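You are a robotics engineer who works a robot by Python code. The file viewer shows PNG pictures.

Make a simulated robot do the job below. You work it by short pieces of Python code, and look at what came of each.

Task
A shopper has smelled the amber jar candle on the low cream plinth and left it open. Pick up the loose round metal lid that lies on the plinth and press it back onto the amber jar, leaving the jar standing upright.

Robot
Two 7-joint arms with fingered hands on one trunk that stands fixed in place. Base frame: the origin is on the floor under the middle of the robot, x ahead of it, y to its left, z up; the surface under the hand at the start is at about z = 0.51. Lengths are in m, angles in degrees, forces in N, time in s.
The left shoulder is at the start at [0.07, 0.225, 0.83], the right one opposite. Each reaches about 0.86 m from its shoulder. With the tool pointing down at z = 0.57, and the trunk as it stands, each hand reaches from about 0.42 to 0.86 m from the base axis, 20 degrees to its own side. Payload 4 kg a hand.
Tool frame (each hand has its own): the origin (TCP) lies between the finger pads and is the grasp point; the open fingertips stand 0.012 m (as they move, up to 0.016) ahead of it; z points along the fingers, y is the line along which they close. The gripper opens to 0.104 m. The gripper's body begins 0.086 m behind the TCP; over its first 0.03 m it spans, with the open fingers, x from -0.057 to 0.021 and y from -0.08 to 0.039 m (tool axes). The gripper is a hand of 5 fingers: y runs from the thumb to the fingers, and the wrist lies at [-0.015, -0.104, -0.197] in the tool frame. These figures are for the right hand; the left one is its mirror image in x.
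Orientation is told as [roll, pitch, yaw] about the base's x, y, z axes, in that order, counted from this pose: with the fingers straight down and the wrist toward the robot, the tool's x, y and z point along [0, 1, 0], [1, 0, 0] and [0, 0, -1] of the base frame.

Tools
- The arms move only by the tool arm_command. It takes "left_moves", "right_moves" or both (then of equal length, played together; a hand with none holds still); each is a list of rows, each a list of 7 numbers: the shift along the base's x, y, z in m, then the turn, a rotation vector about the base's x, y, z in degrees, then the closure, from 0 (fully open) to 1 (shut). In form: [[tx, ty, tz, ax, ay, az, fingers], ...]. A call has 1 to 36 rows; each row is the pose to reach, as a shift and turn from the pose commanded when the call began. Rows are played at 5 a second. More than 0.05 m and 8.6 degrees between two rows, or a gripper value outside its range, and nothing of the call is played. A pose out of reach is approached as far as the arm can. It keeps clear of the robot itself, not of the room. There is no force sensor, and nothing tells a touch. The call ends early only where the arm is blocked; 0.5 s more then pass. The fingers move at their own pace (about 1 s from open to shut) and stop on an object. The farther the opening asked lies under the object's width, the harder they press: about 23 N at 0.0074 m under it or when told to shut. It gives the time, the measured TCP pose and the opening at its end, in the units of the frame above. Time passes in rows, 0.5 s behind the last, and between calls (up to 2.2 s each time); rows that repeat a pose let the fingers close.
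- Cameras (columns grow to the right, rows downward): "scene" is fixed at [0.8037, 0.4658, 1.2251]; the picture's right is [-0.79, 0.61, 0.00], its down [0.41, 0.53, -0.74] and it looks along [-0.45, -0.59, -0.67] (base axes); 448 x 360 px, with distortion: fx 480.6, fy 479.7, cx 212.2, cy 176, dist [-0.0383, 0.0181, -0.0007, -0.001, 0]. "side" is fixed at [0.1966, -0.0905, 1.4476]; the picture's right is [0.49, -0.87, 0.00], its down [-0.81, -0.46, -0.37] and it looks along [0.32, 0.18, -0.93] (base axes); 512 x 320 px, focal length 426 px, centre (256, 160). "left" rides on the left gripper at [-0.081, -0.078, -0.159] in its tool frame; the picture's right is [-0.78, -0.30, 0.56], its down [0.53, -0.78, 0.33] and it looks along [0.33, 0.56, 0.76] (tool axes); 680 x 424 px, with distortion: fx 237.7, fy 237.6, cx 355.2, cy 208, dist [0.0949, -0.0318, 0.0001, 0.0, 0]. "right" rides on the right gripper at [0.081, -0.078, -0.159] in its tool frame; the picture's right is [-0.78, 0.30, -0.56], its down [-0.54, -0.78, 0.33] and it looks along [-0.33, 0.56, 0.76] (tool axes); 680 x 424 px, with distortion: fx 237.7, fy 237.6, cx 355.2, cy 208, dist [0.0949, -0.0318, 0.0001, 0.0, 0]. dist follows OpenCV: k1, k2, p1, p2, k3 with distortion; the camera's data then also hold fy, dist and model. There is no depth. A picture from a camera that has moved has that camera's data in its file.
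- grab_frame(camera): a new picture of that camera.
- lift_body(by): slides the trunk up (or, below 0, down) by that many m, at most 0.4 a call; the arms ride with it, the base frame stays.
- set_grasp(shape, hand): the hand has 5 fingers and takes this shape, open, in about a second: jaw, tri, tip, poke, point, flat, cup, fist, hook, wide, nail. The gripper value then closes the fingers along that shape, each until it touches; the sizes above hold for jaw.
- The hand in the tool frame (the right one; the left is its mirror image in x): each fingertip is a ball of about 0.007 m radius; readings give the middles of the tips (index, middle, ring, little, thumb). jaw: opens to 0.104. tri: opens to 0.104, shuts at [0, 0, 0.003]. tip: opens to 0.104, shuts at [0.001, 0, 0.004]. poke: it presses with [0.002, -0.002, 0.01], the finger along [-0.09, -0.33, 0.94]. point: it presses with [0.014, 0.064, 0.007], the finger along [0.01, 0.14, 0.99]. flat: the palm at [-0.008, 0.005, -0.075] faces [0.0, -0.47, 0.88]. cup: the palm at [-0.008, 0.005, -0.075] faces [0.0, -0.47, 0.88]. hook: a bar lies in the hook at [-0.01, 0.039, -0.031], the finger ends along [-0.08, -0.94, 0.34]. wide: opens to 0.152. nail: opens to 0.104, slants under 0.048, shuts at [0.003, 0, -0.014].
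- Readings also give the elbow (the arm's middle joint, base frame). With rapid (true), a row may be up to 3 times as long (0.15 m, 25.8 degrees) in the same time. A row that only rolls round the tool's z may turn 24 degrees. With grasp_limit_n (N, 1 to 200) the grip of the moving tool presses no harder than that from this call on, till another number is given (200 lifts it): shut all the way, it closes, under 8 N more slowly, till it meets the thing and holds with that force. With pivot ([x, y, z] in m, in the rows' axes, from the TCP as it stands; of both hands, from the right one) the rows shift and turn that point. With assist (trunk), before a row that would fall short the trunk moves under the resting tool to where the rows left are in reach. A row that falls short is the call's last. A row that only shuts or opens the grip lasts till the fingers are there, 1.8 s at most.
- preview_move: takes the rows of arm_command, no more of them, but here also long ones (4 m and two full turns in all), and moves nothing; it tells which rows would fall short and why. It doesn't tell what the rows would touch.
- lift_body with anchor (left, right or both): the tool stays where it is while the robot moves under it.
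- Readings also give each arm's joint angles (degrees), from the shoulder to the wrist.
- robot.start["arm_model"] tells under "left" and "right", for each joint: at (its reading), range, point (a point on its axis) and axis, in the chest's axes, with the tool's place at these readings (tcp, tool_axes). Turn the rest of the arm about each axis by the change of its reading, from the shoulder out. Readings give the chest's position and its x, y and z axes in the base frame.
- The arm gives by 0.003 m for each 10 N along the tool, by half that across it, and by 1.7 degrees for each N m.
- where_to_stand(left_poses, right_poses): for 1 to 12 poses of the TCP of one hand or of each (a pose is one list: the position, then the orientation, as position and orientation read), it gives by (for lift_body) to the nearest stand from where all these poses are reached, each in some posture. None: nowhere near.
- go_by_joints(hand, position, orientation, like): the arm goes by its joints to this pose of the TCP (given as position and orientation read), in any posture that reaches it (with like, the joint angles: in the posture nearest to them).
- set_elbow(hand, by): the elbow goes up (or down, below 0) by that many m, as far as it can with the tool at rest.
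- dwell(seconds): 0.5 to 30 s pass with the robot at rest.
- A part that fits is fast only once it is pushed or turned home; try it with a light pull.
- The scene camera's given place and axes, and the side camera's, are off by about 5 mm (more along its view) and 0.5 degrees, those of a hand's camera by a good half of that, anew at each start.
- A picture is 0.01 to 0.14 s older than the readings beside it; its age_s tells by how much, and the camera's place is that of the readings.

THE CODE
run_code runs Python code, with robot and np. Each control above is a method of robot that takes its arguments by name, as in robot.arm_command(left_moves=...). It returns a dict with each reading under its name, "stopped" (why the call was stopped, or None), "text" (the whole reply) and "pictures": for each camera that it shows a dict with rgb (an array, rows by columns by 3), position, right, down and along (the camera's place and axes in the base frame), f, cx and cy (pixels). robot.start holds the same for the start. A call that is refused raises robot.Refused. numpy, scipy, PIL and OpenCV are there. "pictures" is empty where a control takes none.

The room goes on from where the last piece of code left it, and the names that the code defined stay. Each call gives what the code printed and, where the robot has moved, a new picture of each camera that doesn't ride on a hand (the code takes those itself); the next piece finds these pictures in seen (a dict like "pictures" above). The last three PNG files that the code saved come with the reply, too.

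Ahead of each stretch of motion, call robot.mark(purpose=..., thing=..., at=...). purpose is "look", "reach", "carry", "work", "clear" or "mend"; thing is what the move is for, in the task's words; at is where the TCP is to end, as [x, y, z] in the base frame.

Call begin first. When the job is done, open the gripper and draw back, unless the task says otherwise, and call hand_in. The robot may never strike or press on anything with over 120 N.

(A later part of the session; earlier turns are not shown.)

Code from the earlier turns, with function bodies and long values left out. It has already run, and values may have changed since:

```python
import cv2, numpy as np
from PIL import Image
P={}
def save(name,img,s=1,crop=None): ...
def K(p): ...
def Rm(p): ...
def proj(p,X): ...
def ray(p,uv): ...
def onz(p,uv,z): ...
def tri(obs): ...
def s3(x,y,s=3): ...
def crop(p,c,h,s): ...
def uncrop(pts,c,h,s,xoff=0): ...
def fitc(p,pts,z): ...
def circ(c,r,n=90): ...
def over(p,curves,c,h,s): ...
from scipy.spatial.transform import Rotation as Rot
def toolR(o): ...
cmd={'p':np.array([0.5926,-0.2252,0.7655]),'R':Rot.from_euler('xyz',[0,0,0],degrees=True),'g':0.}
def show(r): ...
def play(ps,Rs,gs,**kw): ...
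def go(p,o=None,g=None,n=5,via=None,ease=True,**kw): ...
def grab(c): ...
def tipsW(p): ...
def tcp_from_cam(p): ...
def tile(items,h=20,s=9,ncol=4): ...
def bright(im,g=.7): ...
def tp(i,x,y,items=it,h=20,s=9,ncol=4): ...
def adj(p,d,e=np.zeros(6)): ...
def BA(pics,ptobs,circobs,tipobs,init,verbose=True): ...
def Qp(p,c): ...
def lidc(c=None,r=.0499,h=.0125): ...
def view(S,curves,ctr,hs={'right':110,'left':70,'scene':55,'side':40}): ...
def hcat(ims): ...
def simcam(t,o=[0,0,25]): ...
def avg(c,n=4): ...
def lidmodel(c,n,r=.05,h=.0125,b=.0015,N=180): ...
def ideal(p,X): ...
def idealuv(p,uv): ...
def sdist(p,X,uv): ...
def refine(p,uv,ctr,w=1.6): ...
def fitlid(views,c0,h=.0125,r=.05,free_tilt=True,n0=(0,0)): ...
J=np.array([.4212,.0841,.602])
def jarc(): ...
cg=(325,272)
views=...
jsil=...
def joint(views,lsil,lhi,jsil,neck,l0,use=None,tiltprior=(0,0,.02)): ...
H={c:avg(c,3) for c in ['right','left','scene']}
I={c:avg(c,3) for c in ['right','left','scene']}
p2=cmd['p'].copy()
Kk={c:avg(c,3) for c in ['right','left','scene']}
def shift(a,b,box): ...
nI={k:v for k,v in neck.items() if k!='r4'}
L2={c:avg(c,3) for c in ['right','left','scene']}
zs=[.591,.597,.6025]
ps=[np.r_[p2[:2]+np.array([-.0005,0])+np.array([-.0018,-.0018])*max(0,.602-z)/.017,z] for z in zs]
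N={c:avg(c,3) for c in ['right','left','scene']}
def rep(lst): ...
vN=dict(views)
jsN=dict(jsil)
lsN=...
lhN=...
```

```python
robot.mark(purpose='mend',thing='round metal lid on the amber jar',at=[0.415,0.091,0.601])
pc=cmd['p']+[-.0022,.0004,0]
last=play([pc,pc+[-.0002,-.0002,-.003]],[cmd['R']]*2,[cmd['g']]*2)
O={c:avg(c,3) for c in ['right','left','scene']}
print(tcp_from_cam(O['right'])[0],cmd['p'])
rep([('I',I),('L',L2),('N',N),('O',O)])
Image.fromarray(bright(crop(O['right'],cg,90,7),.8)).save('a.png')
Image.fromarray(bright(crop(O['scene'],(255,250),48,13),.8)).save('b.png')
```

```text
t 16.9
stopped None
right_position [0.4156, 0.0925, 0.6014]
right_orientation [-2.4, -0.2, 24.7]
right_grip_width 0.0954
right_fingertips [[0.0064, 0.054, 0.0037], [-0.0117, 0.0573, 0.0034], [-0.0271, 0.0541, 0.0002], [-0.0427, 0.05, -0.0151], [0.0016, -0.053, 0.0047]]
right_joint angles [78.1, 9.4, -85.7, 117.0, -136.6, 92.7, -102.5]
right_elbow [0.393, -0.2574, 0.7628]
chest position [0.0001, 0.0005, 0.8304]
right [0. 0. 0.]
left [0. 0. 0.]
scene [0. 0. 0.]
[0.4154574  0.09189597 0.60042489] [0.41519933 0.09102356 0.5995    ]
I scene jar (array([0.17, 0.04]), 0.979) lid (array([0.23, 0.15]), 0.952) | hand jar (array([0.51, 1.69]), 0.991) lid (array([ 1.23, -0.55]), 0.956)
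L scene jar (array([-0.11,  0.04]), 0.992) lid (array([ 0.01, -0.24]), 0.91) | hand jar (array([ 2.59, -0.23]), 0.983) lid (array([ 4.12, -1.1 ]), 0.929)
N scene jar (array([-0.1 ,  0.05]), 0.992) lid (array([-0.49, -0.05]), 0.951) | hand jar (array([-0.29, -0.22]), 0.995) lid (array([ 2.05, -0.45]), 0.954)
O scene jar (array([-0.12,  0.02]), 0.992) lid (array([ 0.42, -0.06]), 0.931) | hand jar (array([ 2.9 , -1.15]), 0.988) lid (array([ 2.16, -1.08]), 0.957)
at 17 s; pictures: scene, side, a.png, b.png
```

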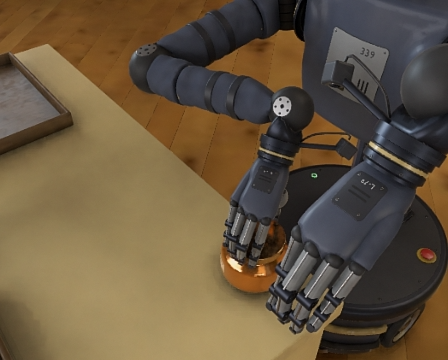

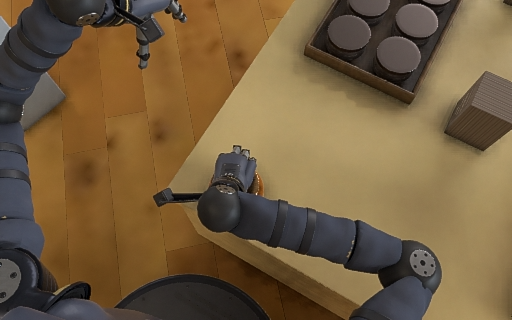

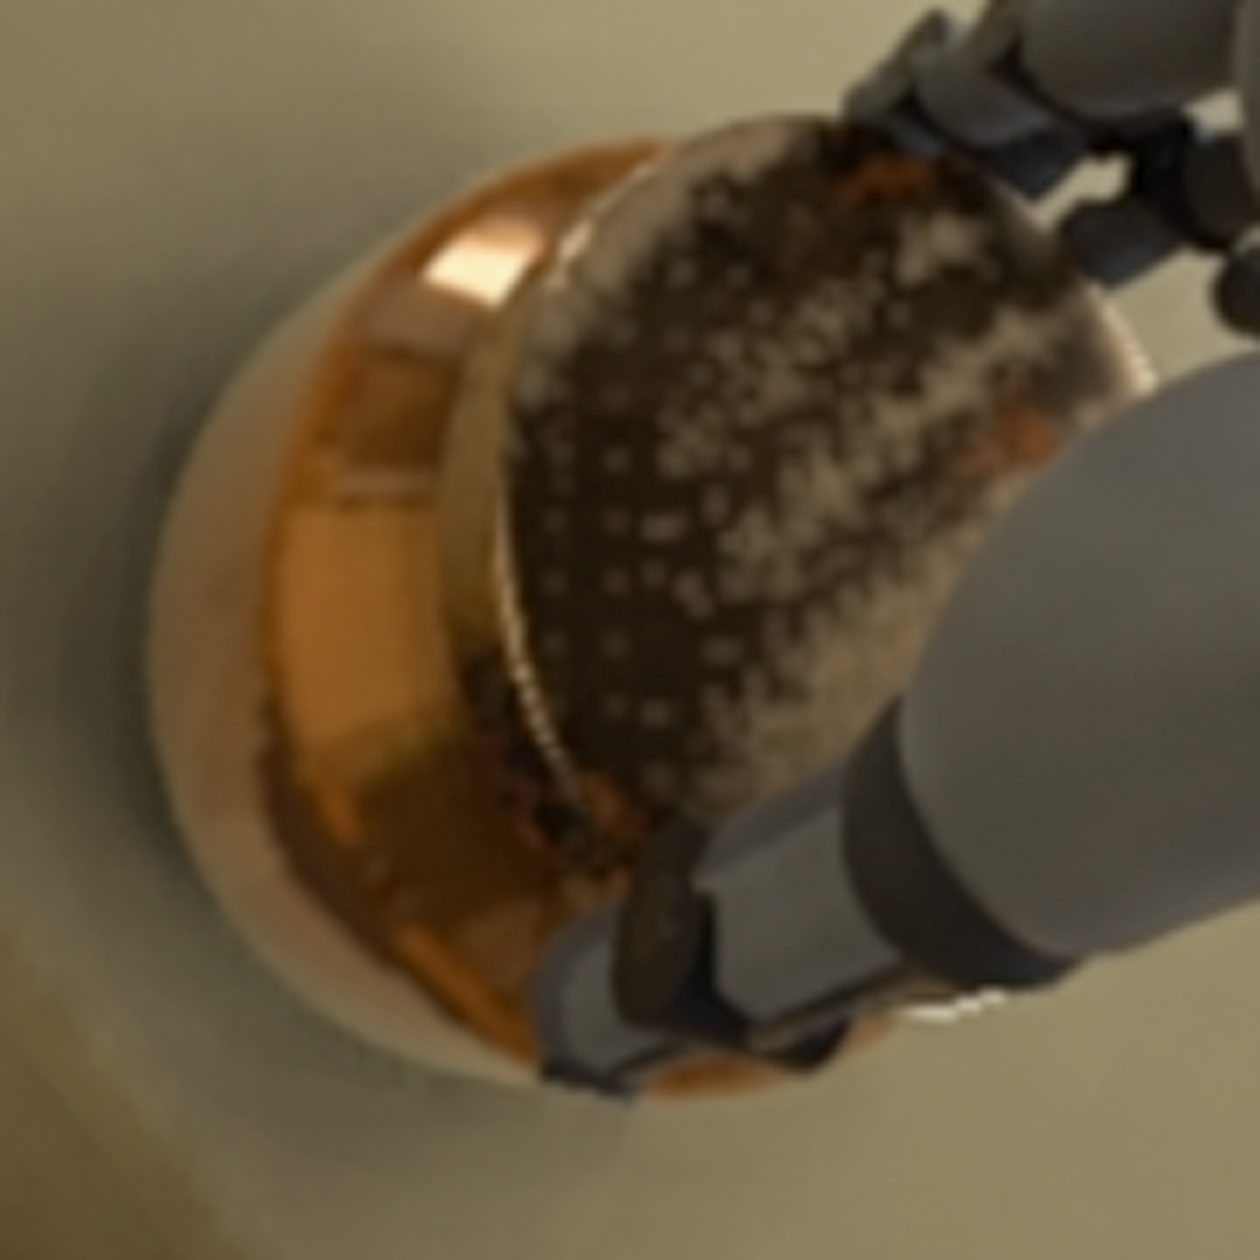

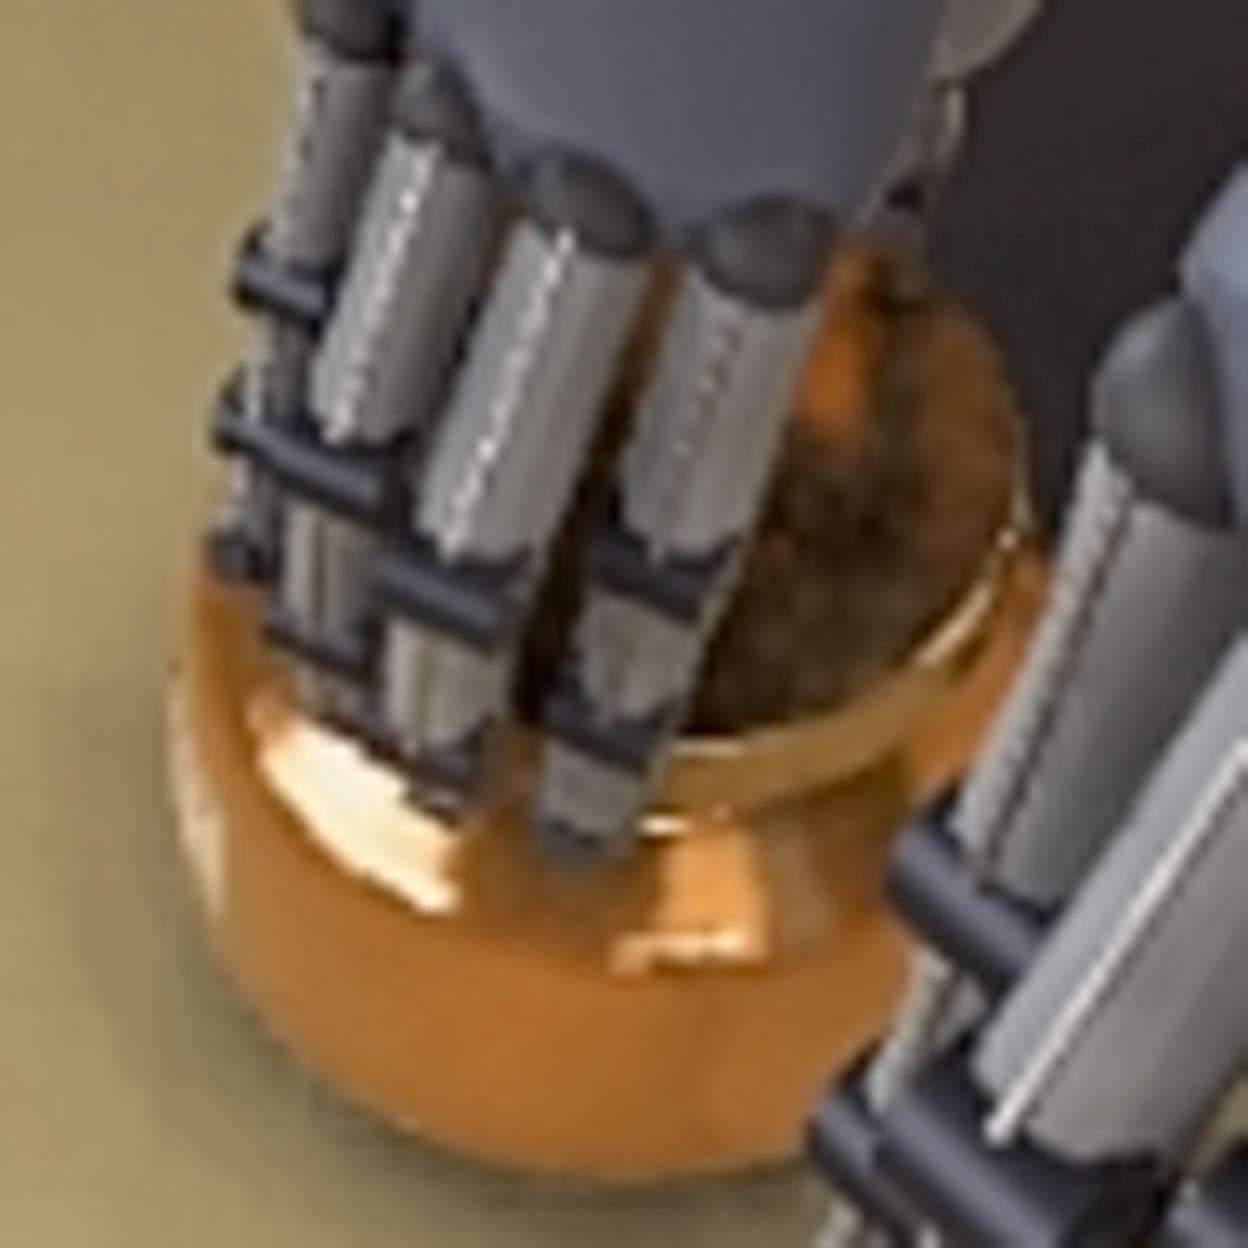

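```python
robot.mark(purpose='reach',thing='top of the round metal lid',at=[0.418,0.087,0.622])
a=cmd['p'].copy();b=np.array([.4183,.0866,.626]);Ra=cmd['R'];Rb=Rot.from_euler('z',25,degrees=True);Rmid=Rot.from_rotvec((Rb*Ra.inv()).as_rotvec()*.5)*Ra
ps=[a+[0,0,.001],a+[0,0,.002],a+[0,0,.003],a+[0,0,.014],np.r_[(a[:2]+b[:2])/2,.626],b+[0,0,.002],b,b-[0,0,.002],b-[0,0,.004]]
last=play(ps,[Ra,Ra,Ra,Ra,Rmid,Rb,Rb,Rb,Rb],[.33,.24,.22,.22,.28,.5,.7,.88,1.])
S1={c:avg(c,3) for c in ['right','left','scene','side']}
print(tcp_from_cam(S1['right'])[0],cmd['p'])
rep([('O',O)]);print(shift(O['scene'],S1['scene'],(259,248,280,264)))
Image.fromarray(bright(crop(S1['right'],cg,90,7),.8)).save('a.png')
Image.fromarray(bright(crop(S1['scene'],(255,250),48,13),.8)).save('b.png')
Image.fromarray(bright(crop(S1['left'],(640,300),70,6),.8)).save('c.png')
```

```text
t 19.1
stopped None
right_position [0.4176, 0.0882, 0.6231]
right_orientation [-0.1, 0.0, 25.0]
right_grip_width 0.0566
right_fingertips [[0.0061, 0.0296, 0.004], [-0.0109, 0.0355, 0.0036], [-0.0278, 0.0332, 0.0003], [-0.0433, 0.0295, -0.0119], [0.0004, -0.038, 0.0024]]
right_joint angles [77.8, 11.4, -82.2, 118.3, -134.7, 92.5, -103.8]
right_elbow [0.3927, -0.2732, 0.7646]
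chest position [-0.0006, -0.0006, 0.8323]
right [4.71404521e-05 0.00000000e+00 4.71404521e-05]
left [0. 0. 0.]
scene [0. 0. 0.]
side [0.00000000e+00 1.38777878e-17 2.22044605e-16]
[0.41803925 0.08675243 0.62183401] [0.4183 0.0866 0.622 ]
O scene jar (array([-0.12,  0.02]), 0.992) lid (array([ 0.42, -0.06]), 0.931) | hand jar (array([ 2.9 , -1.15]), 0.988) lid (array([ 2.16, -1.08]), 0.957)
(array([-0.21, -1.07]), 0.893)
at 21 s; pictures: scene, side, a.png, b.png, c.png
```

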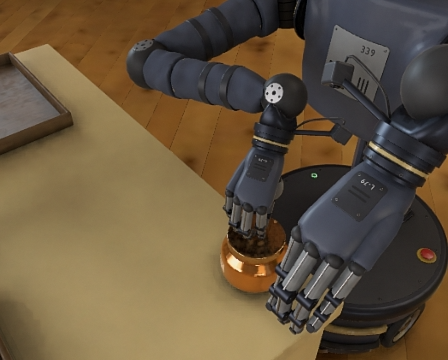

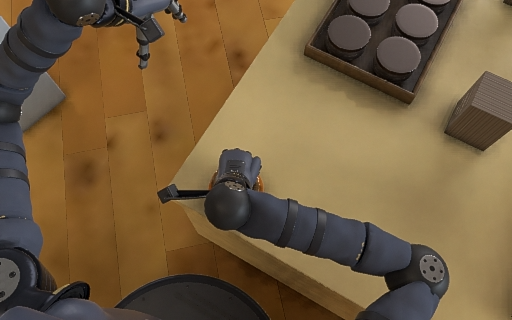

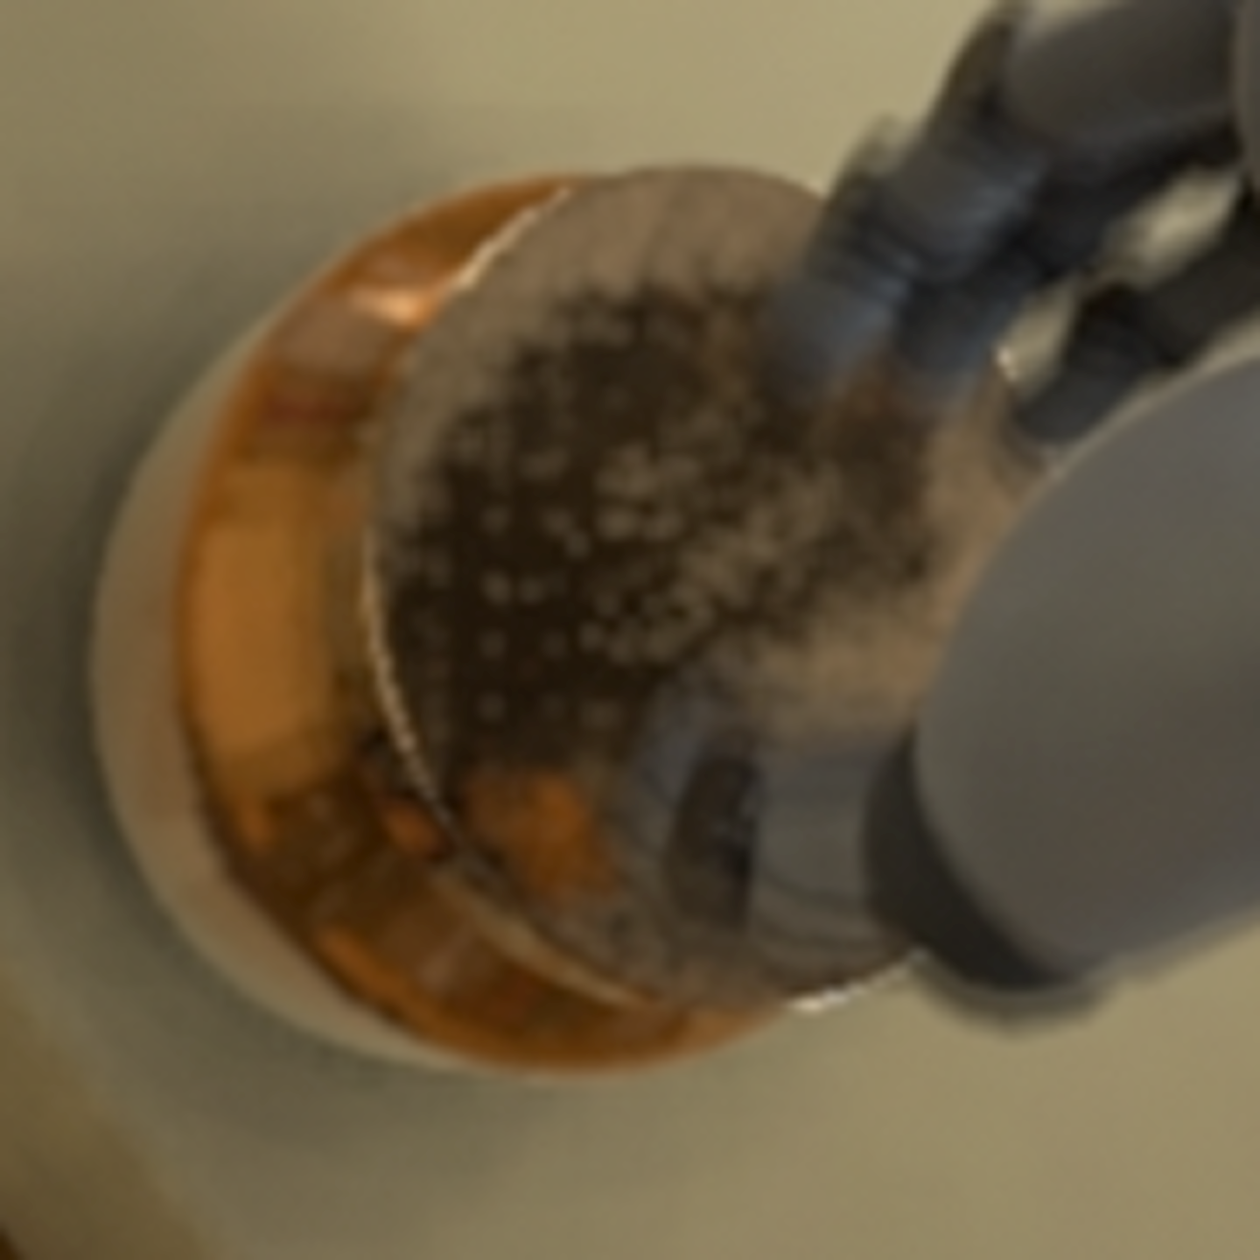

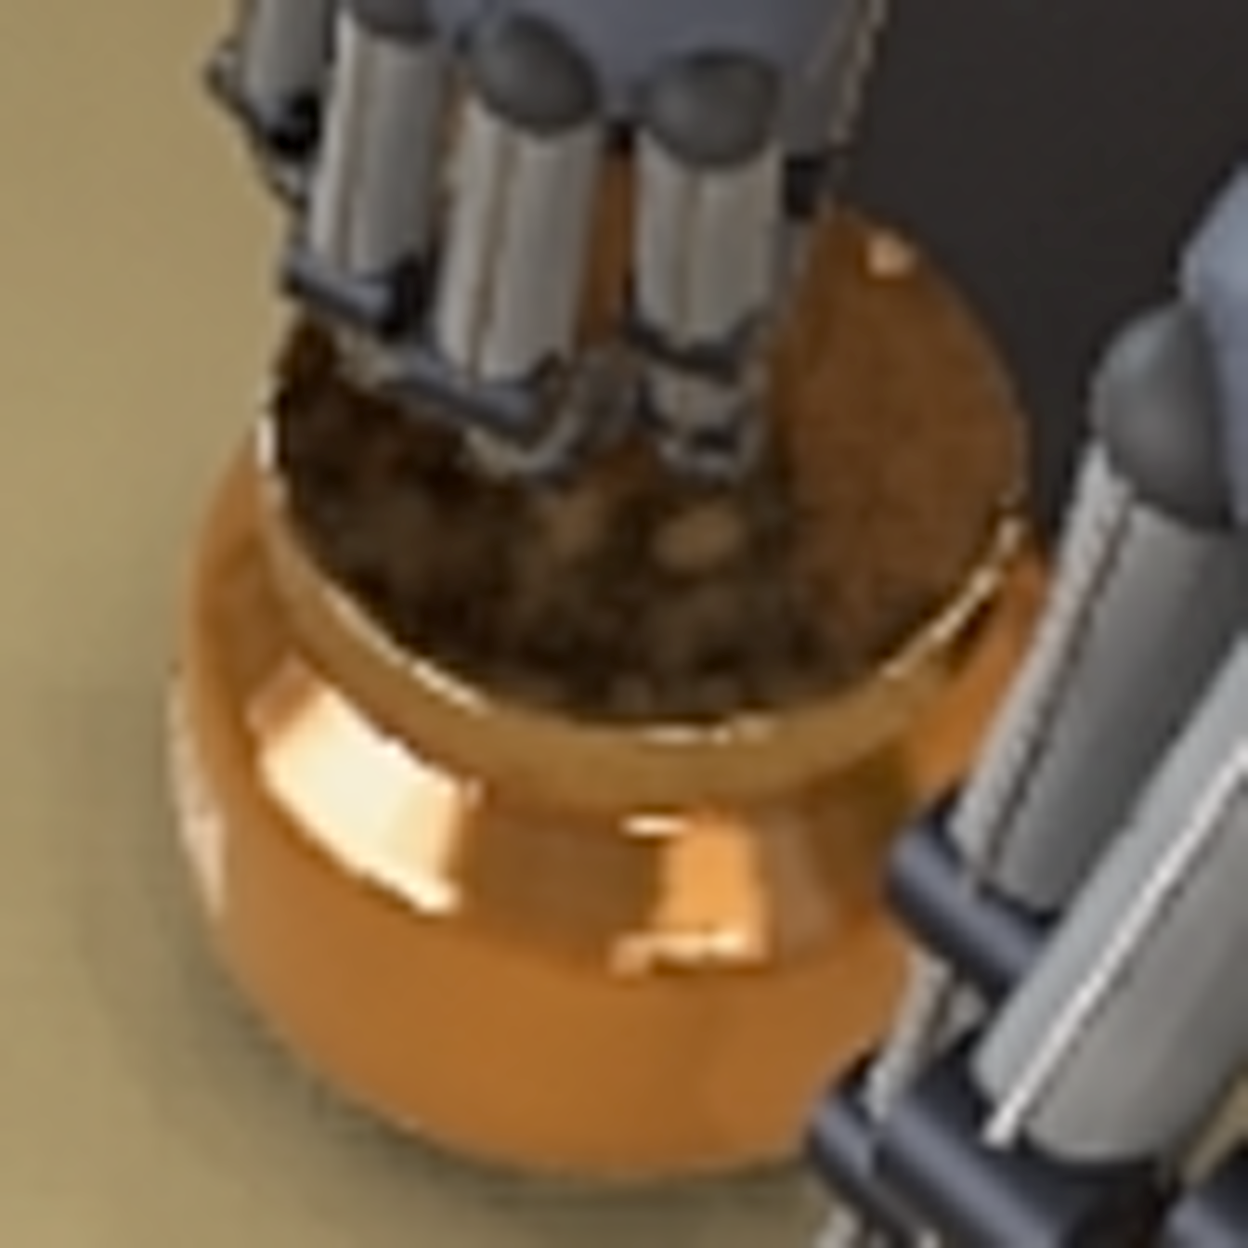

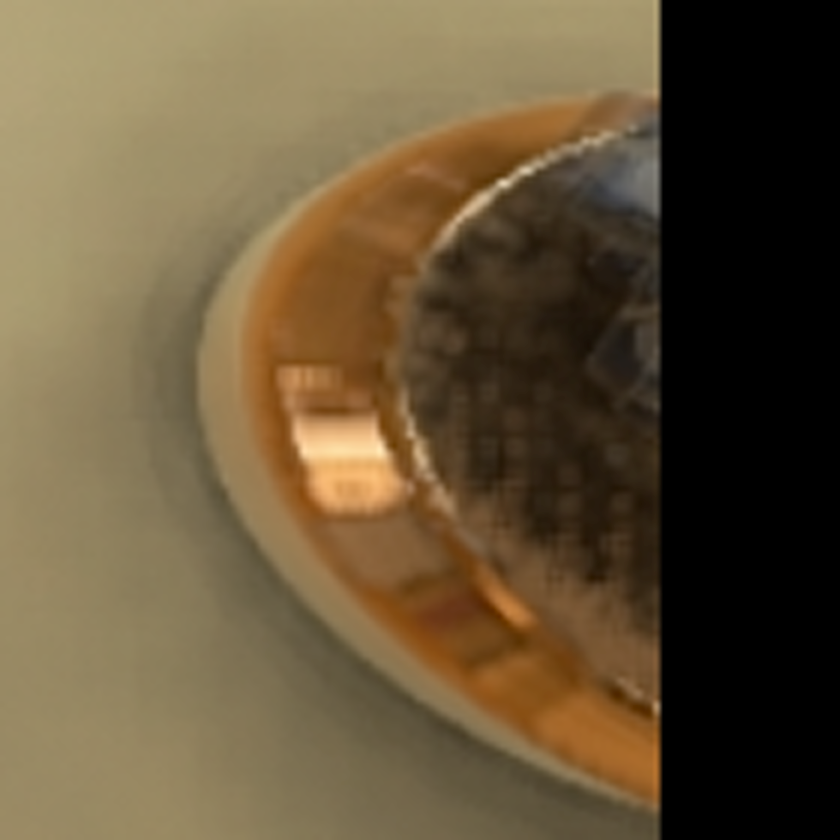

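```python
S1={c:avg(c,3) for c in ['right','left','scene','side']}
Image.fromarray(bright(crop(S1['right'],cg,90,7),.8)).save('a.png')
vS=dict(views);vS['r4']=Qp(S1['right'],'right')
jsS=dict(jsil);jsS['r4']=uncrop([(560,174),(490,182),(420,207),(350,250),(280,310),(200,385),(140,465),(102,560),(90,670),(103,780),(140,870),(200,950),(280,1012),(380,1054),(480,1075),(580,1082),(680,1065),(750,1035)],cg,90,7)
lsS={'r4':uncrop([(620,173),(690,165),(760,172),(810,191),(330,560),(335,680),(440,890),(520,960),(600,1003)],cg,90,7),
'scene':uncrop([(850,210),(910,252),(970,320),(1010,390),(1027,450),(275,390),(560,797),(640,808),(740,800),(830,765),(900,715)],(255,250),48,13)}
lhS={'r4':uncrop([(560,195),(520,225),(470,275),(370,580),(385,680),(415,770),(1008,365),(805,1003),(845,992),(915,960)],cg,90,7),
'scene':uncrop([(265,440),(340,605),(400,660),(460,697),(680,736),(745,730),(895,672),(945,630),(985,580),(1012,530)],(255,250),48,13),
'left':uncrop([(600,137),(545,163),(500,186),(460,218),(402,400),(415,455),(440,500),(640,695)],(640,300),70,6)}
QsS,jS,lS=joint(vS,lsS,lhS,jsS,nI,J+[0,0,.002],tiltprior=(0,0,.03))
M=lidmodel(lS[:3],[lS[3],lS[4],1],lS[5],lS[6],N=90)
q=dict(QsS['scene']);q['rgb']=S1['scene']['rgb'];a_=over(q,[M[1],M[3]],(255,250),48,8)
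q=dict(QsS['side']);q['rgb']=S1['side']['rgb'];b_=over(q,[M[1],M[3]],(236,190),48,8)
Image.fromarray(np.hstack([a_,b_])).save('b.png')
```

```text
right [0.00000000e+00 0.00000000e+00 1.11022302e-16]
left [0. 0. 0.]
scene [0. 0. 0.]
side [0.00000000e+00 1.38777878e-17 2.22044605e-16]
jar [0.0603 0.5631 0.5246 0.0602 0.046  0.5804 0.0448 0.601  0.0438 0.5801
 0.5802]
lid - J mm [-1.57 -0.99  0.88] +- [0.26 0.29 1.64] tilt [0.76 0.04] [0.05   0.0131]
{'pr': 0.36, 'jsr4': 0.58, 'jsscene': 1.19, 'jsleft': 0.56, 'jsside': 0.23, 'jsr3': 0.98, 'nkscene': 0.39, 'nkleft': 0.55, 'lipr3': 1.25, 'lipscene': 0.43, 'lipside': 0.43, 'lipleft': 1.17, 'wxr3': 0.75, 'wxscene': 0.31, 'wxside': 0.41, 'wkr3': 0.45, 'wkscene': 0.06, 'wkside': 0.49, 'lsr4': 0.64, 'lsscene': 0.74, 'lhr4': 0.49, 'lhscene': 0.22, 'lhleft': 0.5, 'lp': 0.24}
at 21 s; pictures: a.png, b.png
```

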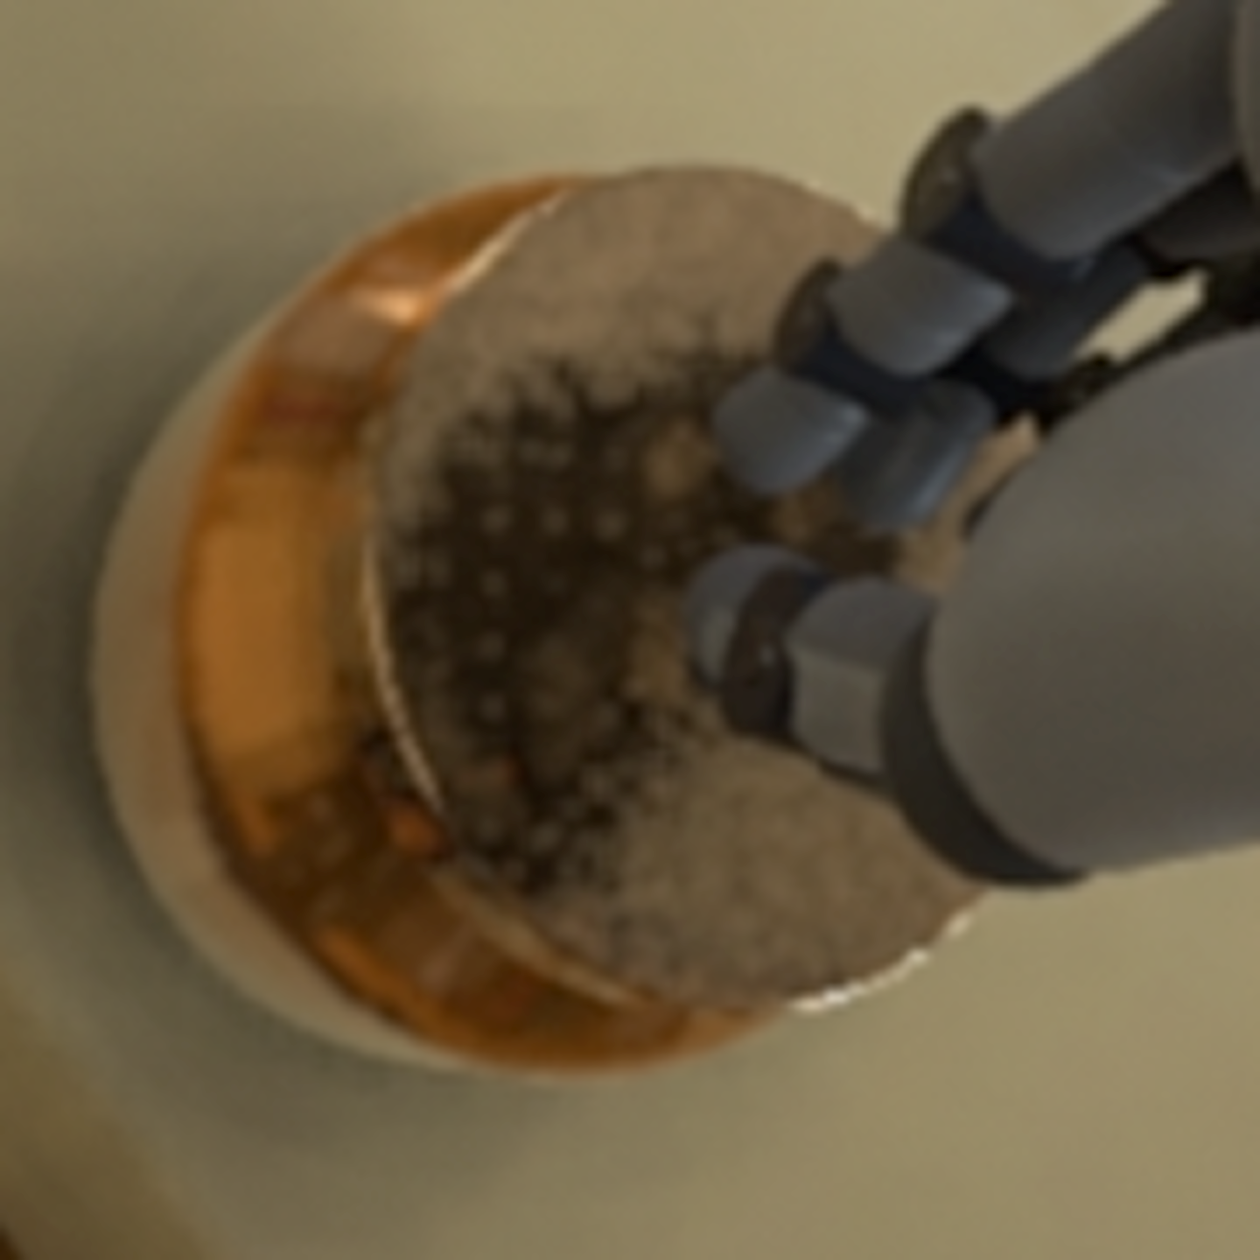

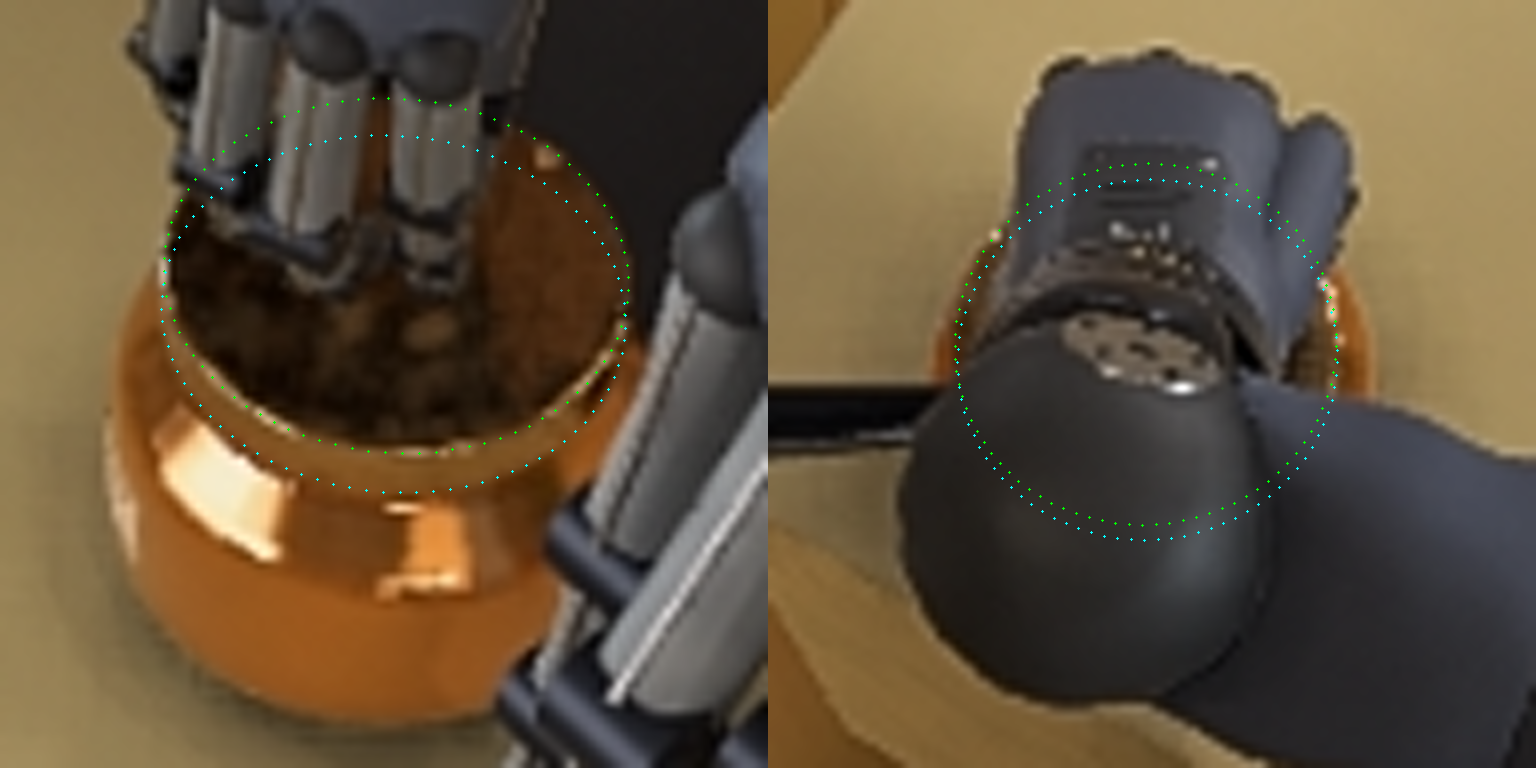

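```python
robot.mark(purpose='work',thing='round metal lid onto the amber jar',at=[0.419,0.087,0.612])
b=cmd['p'].copy()
ps=[np.r_[b[:2],.616],np.r_[b[:2],.612],np.r_[b[:2]+[.0014,.0008],.611]]
last=play(ps,[cmd['R']]*3,[1.]*3)
S2={c:avg(c,3) for c in ['right','left','scene']}
print(tcp_from_cam(S2['right'])[0],cmd['p'])
def rep2(S): print('scene jar',shift(S1['scene'],S['scene'],(218,272,266,296)),'lid front',shift(S1['scene'],S['scene'],(232,248,280,262)),'lid far',shift(S1['scene'],S['scene'],(272,215,290,240)),'| hand jar',shift(S1['right'],S['right'],(243,240,280,320)),'lid',shift(S1['right'],S['right'],(284,250,300,300)))
rep2(S2)
Image.fromarray(bright(np.hstack([crop(S1['right'],cg,90,4),crop(S2['right'],cg,90,4)]),.8)).save('a.png')
Image.fromarray(bright(np.hstack([crop(S1['scene'],(255,250),48,8),crop(S2['scene'],(255,250),48,8)]),.8)).save('b.png')
```

```text
t 21.6
stopped None
right_position [0.421, 0.0871, 0.615]
right_orientation [0.0, -0.4, 24.9]
right_grip_width 0.0002
right_fingertips [[0.007, 0.0018, 0.0044], [-0.0101, 0.0017, 0.0034], [-0.0283, 0.0035, 0.0002], [-0.0419, 0.0053, -0.0116], [-0.0018, -0.003, 0.0007]]
right_joint angles [77.2, 11.6, -83.1, 117.9, -135.9, 91.5, -103.7]
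right_elbow [0.3893, -0.2707, 0.7643]
chest position [-0.0009, -0.0009, 0.8324]
right [0. 0. 0.]
left [0. 0. 0.]
scene [0. 0. 0.]
[0.42003108 0.08807978 0.6154321 ] [0.4197 0.0874 0.611 ]
scene jar (array([0.23, 0.24]), 0.983) lid front (array([0.17, 0.09]), 0.977) lid far (array([-0.35, -0.26]), 0.955) | hand jar (array([-1.08,  1.71]), 0.985) lid (array([0.1 , 0.77]), 0.946)
at 22 s; pictures: scene, side, a.png, b.png
```

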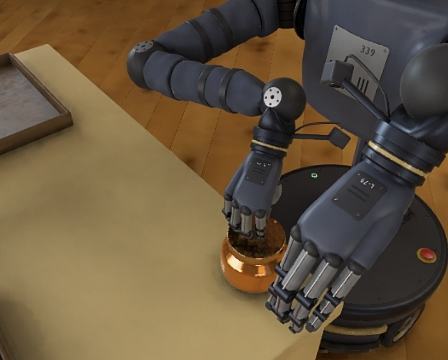

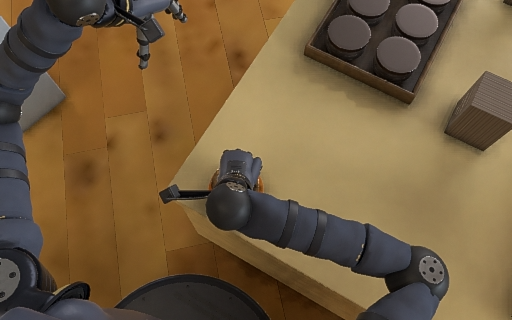

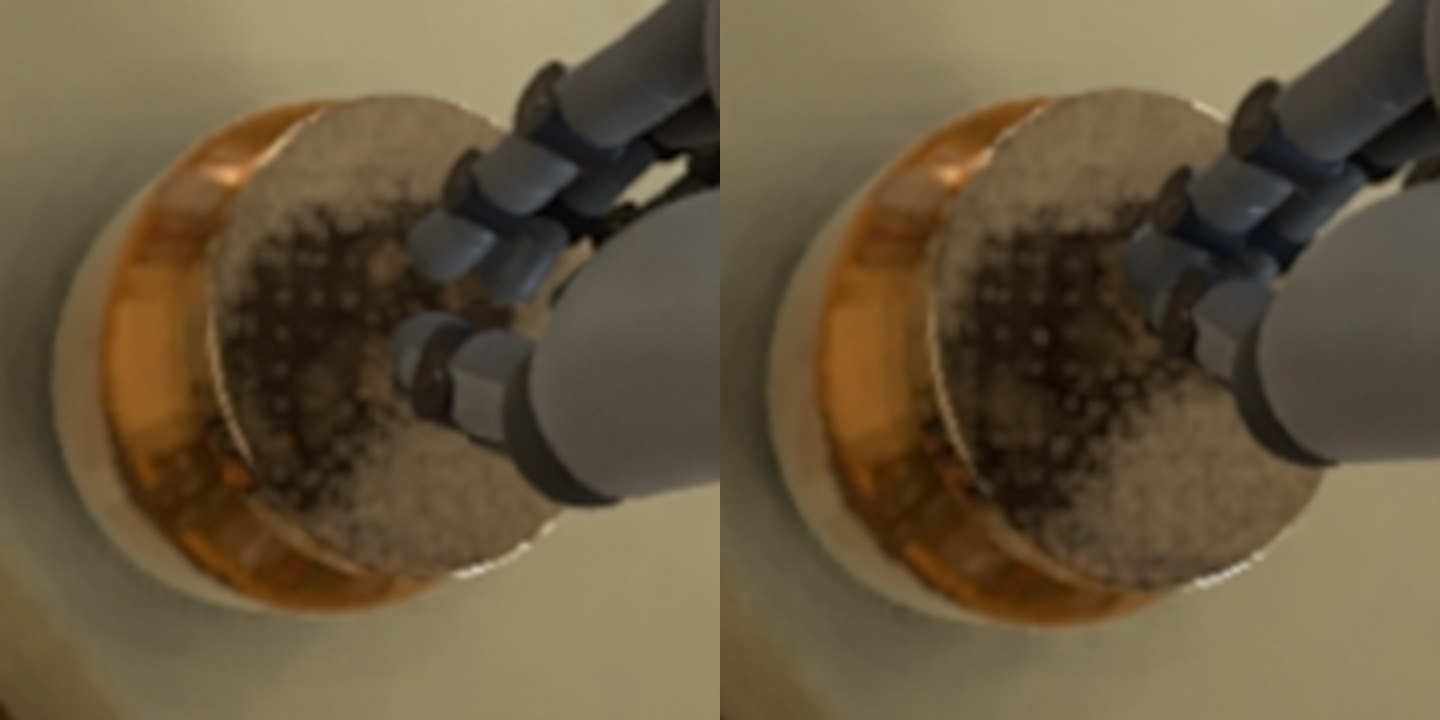

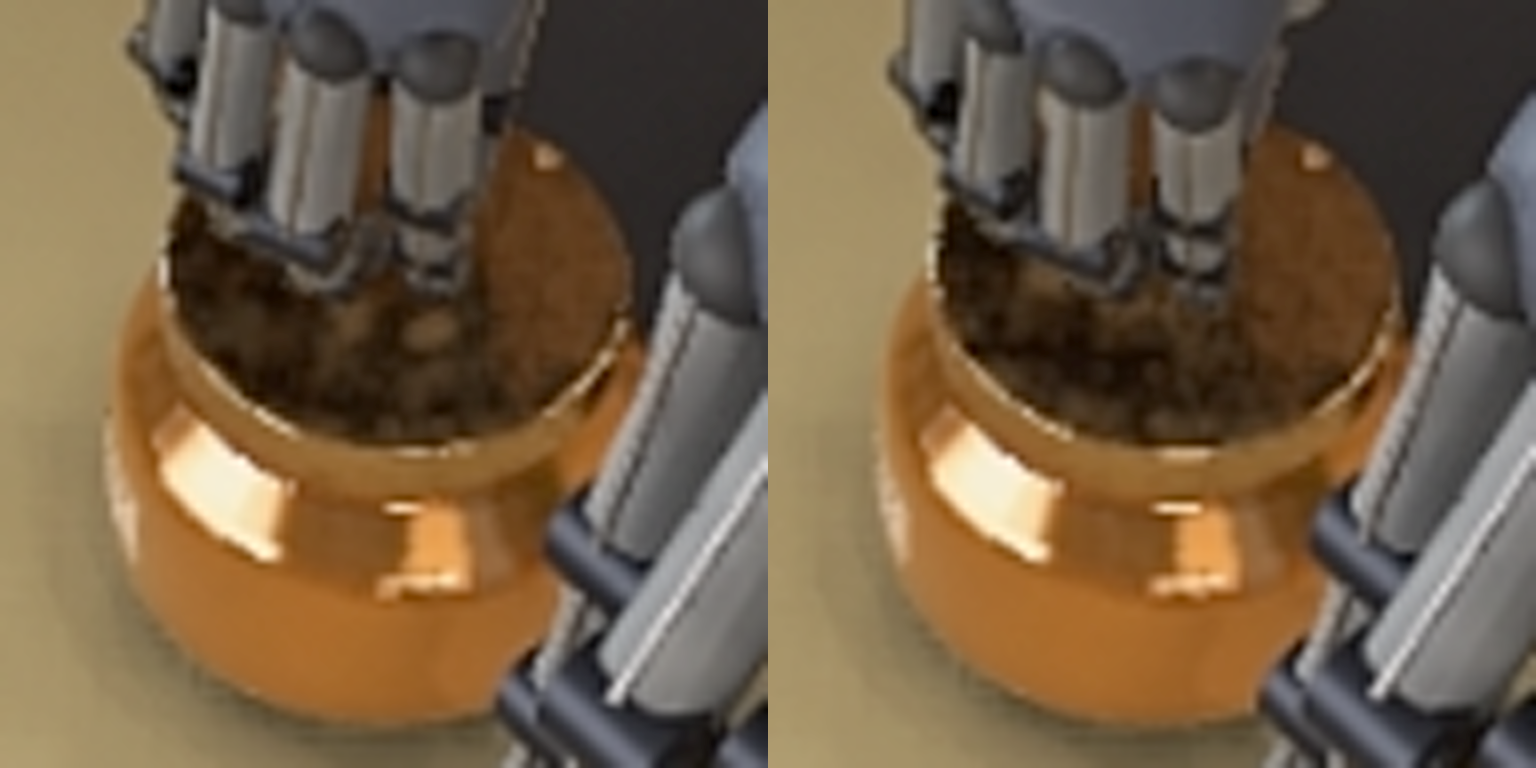

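```python
b=cmd['p'].copy()
ps=[b+np.array([-.0008,-.0008,-.015])*t for t in [.3,.6,.85,1]]
last=play(ps,[cmd['R']]*4,[1.]*4)
S3={c:avg(c,3) for c in ['right','left','scene']}
print(tcp_from_cam(S3['right'])[0],cmd['p'])
rep2(S3)
Image.fromarray(bright(crop(S3['right'],cg,90,7),.8)).save('a.png')
Image.fromarray(bright(np.hstack([crop(S2['scene'],(255,250),48,8),crop(S3['scene'],(255,250),48,8)]),.8)).save('b.png')
```

```text
t 22.6
stopped None
right_position [0.4208, 0.0875, 0.6155]
right_orientation [0.3, -1.5, 24.7]
right_grip_width 0.0002
right_fingertips [[0.0057, 0.0008, 0.0025], [-0.0101, 0.0017, 0.0034], [-0.0283, 0.0035, 0.0002], [-0.0419, 0.0053, -0.0116], [-0.0018, -0.003, 0.0007]]
right_joint angles [76.9, 11.8, -83.5, 118.1, -137.2, 90.9, -103.3]
right_elbow [0.3908, -0.2722, 0.7615]
chest position [-0.0017, -0.0013, 0.833]
right [0. 0. 0.]
left [0. 0. 0.]
scene [0. 0. 0.]
[0.4203889  0.08737224 0.61416675] [0.4189 0.0866 0.596 ]
scene jar (array([0.2 , 0.25]), 0.977) lid front (array([0.26, 0.15]), 0.974) lid far (array([0.09, 0.02]), 0.984) | hand jar (array([-1.39,  4.53]), 0.973) lid (array([0.75, 2.66]), 0.921)
at 23 s; pictures: scene, side, a.png, b.png
```

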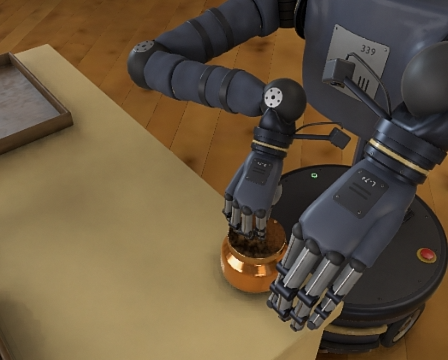

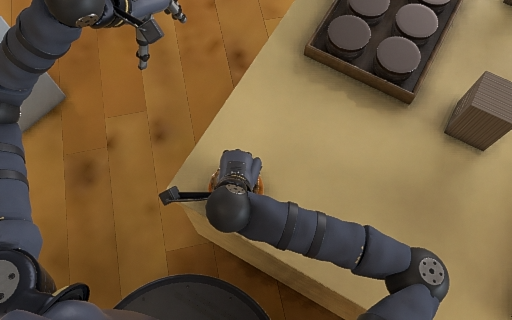

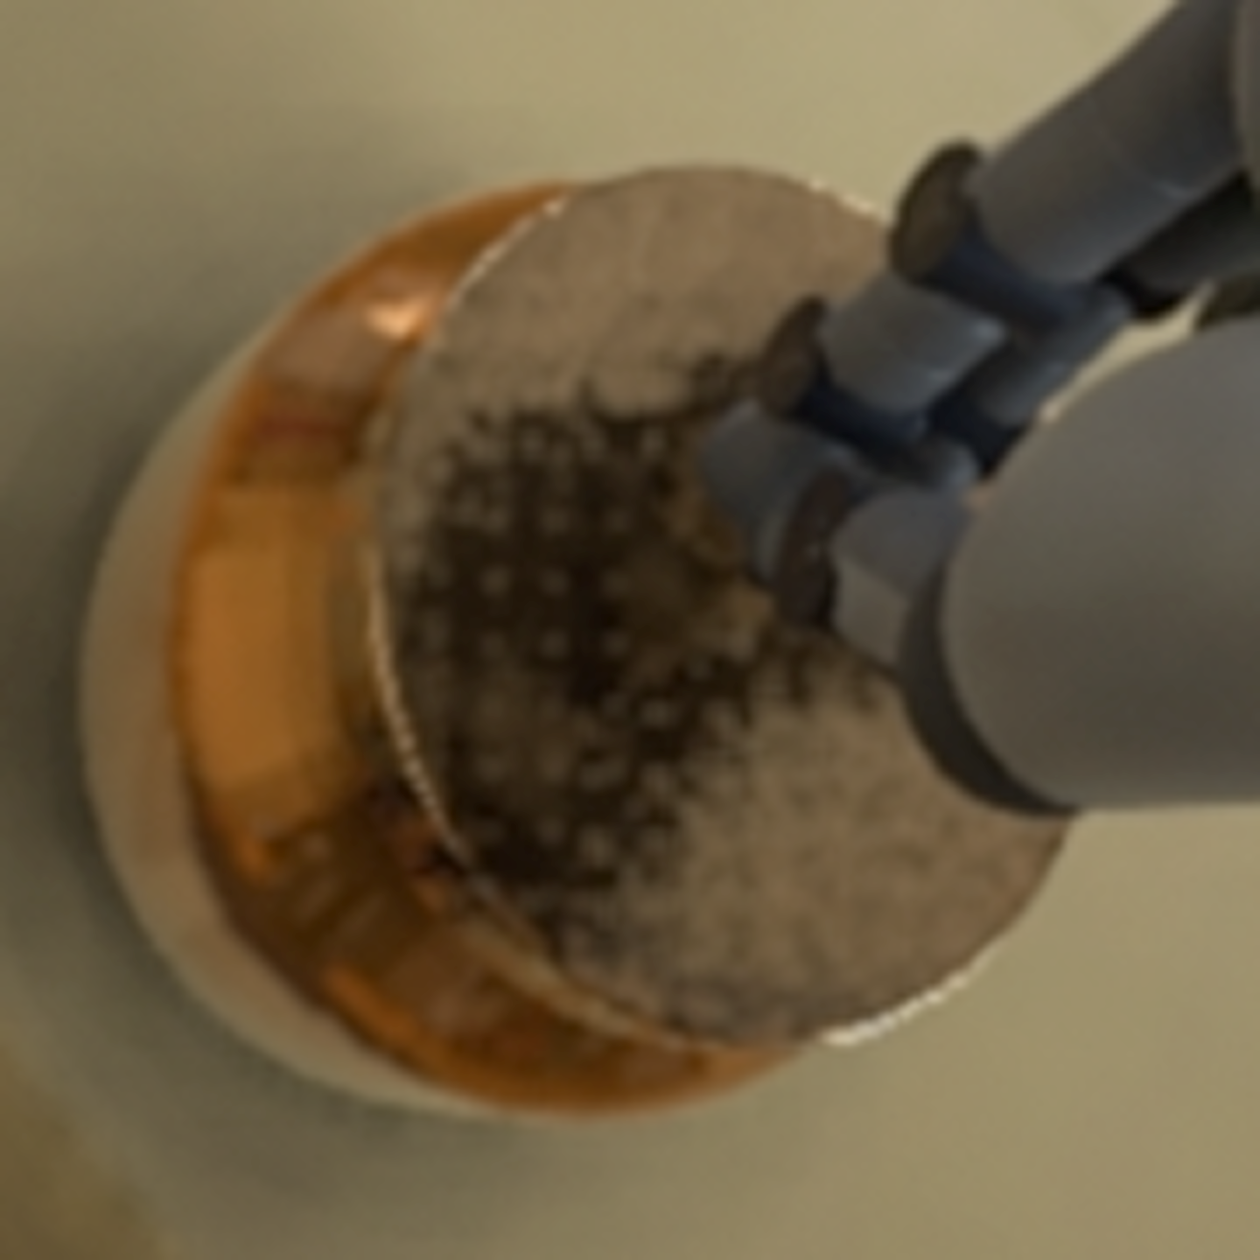

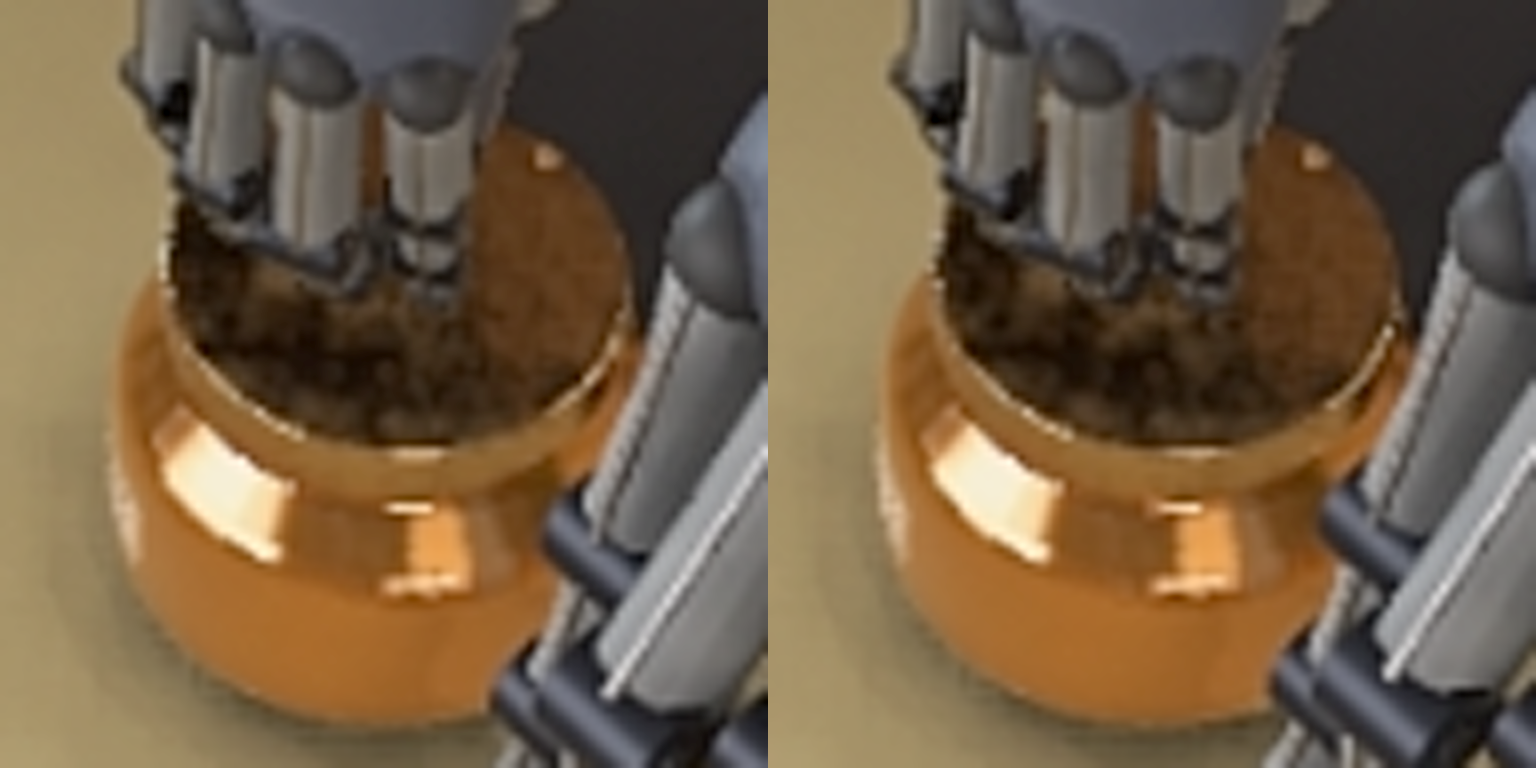

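```python
ps=[[.4194,.0870,.603],[.4200,.0874,.610],[.4215,.0882,.6128],[.4226,.0888,.613]]
last=play([np.array(p) for p in ps],[cmd['R']]*4,[1.]*4)
S4={c:avg(c,3) for c in ['right','left','scene']}
print(tcp_from_cam(S4['right'])[0],cmd['p'])
for S in (S2,S3,S4): rep2(S)
for S in (S2,S3,S4): print('left cam jar',shift(S1['left'],S['left'],(598,265,628,330)),'lid',shift(S1['left'],S['left'],(633,255,660,300)))
Image.fromarray(bright(np.hstack([crop(S2['right'],cg,90,4),crop(S4['right'],cg,90,4)]),.8)).save('a.png')
Image.fromarray(bright(np.hstack([crop(S2['scene'],(255,250),48,8),crop(S4['scene'],(255,250),48,8)]),.8)).save('b.png')
Image.fromarray(bright(np.hstack([crop(S2['left'],(630,300),65,6),crop(S4['left'],(630,300),65,6)]),.8)).save('c.png')
```

```text
t 23.7
stopped None
right_position [0.4216, 0.0885, 0.6142]
right_orientation [0.0, -0.2, 24.9]
right_grip_width 0.0002
right_fingertips [[0.0065, 0.0015, 0.0041], [-0.0101, 0.0017, 0.0034], [-0.0283, 0.0035, 0.0002], [-0.0419, 0.0053, -0.0116], [-0.0018, -0.003, 0.0007]]
right_joint angles [77.7, 11.4, -83.2, 117.3, -135.3, 91.2, -103.9]
right_elbow [0.3877, -0.2677, 0.7652]
chest position [-0.0002, -0.0006, 0.8325]
right [0. 0. 0.]
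left [0.00000000e+00 0.00000000e+00 1.11022302e-16]
scene [0. 0. 0.]
[0.42168615 0.08978678 0.61448988] [0.4226 0.0888 0.613 ]
scene jar (array([0.23, 0.24]), 0.983) lid front (array([0.17, 0.09]), 0.977) lid far (array([-0.35, -0.26]), 0.955) | hand jar (array([-1.08,  1.71]), 0.985) lid (array([0.1 , 0.77]), 0.946)
scene jar (array([0.2 , 0.25]), 0.977) lid front (array([0.26, 0.15]), 0.974) lid far (array([0.09, 0.02]), 0.984) | hand jar (array([-1.39,  4.53]), 0.973) lid (array([0.75, 2.66]), 0.921)
scene jar (array([0.16, 0.26]), 0.977) lid front (array([0.25, 0.18]), 0.976) lid far (array([ 0.09, -0.02]), 0.984) | hand jar (array([-1.41,  4.13]), 0.983) lid (array([-0.02,  4.45]), 0.921)
left cam jar (array([-0.86,  0.34]), 0.97) lid (array([-0.93,  0.31]), 0.89)
left cam jar (array([-2.19, -0.22]), 0.977) lid (array([-3.03, -0.39]), 0.896)
left cam jar (array([-0.77,  0.2 ]), 0.975) lid (array([-0.49, -0.02]), 0.908)
at 24 s; pictures: scene, side, a.png, b.png, c.png
```

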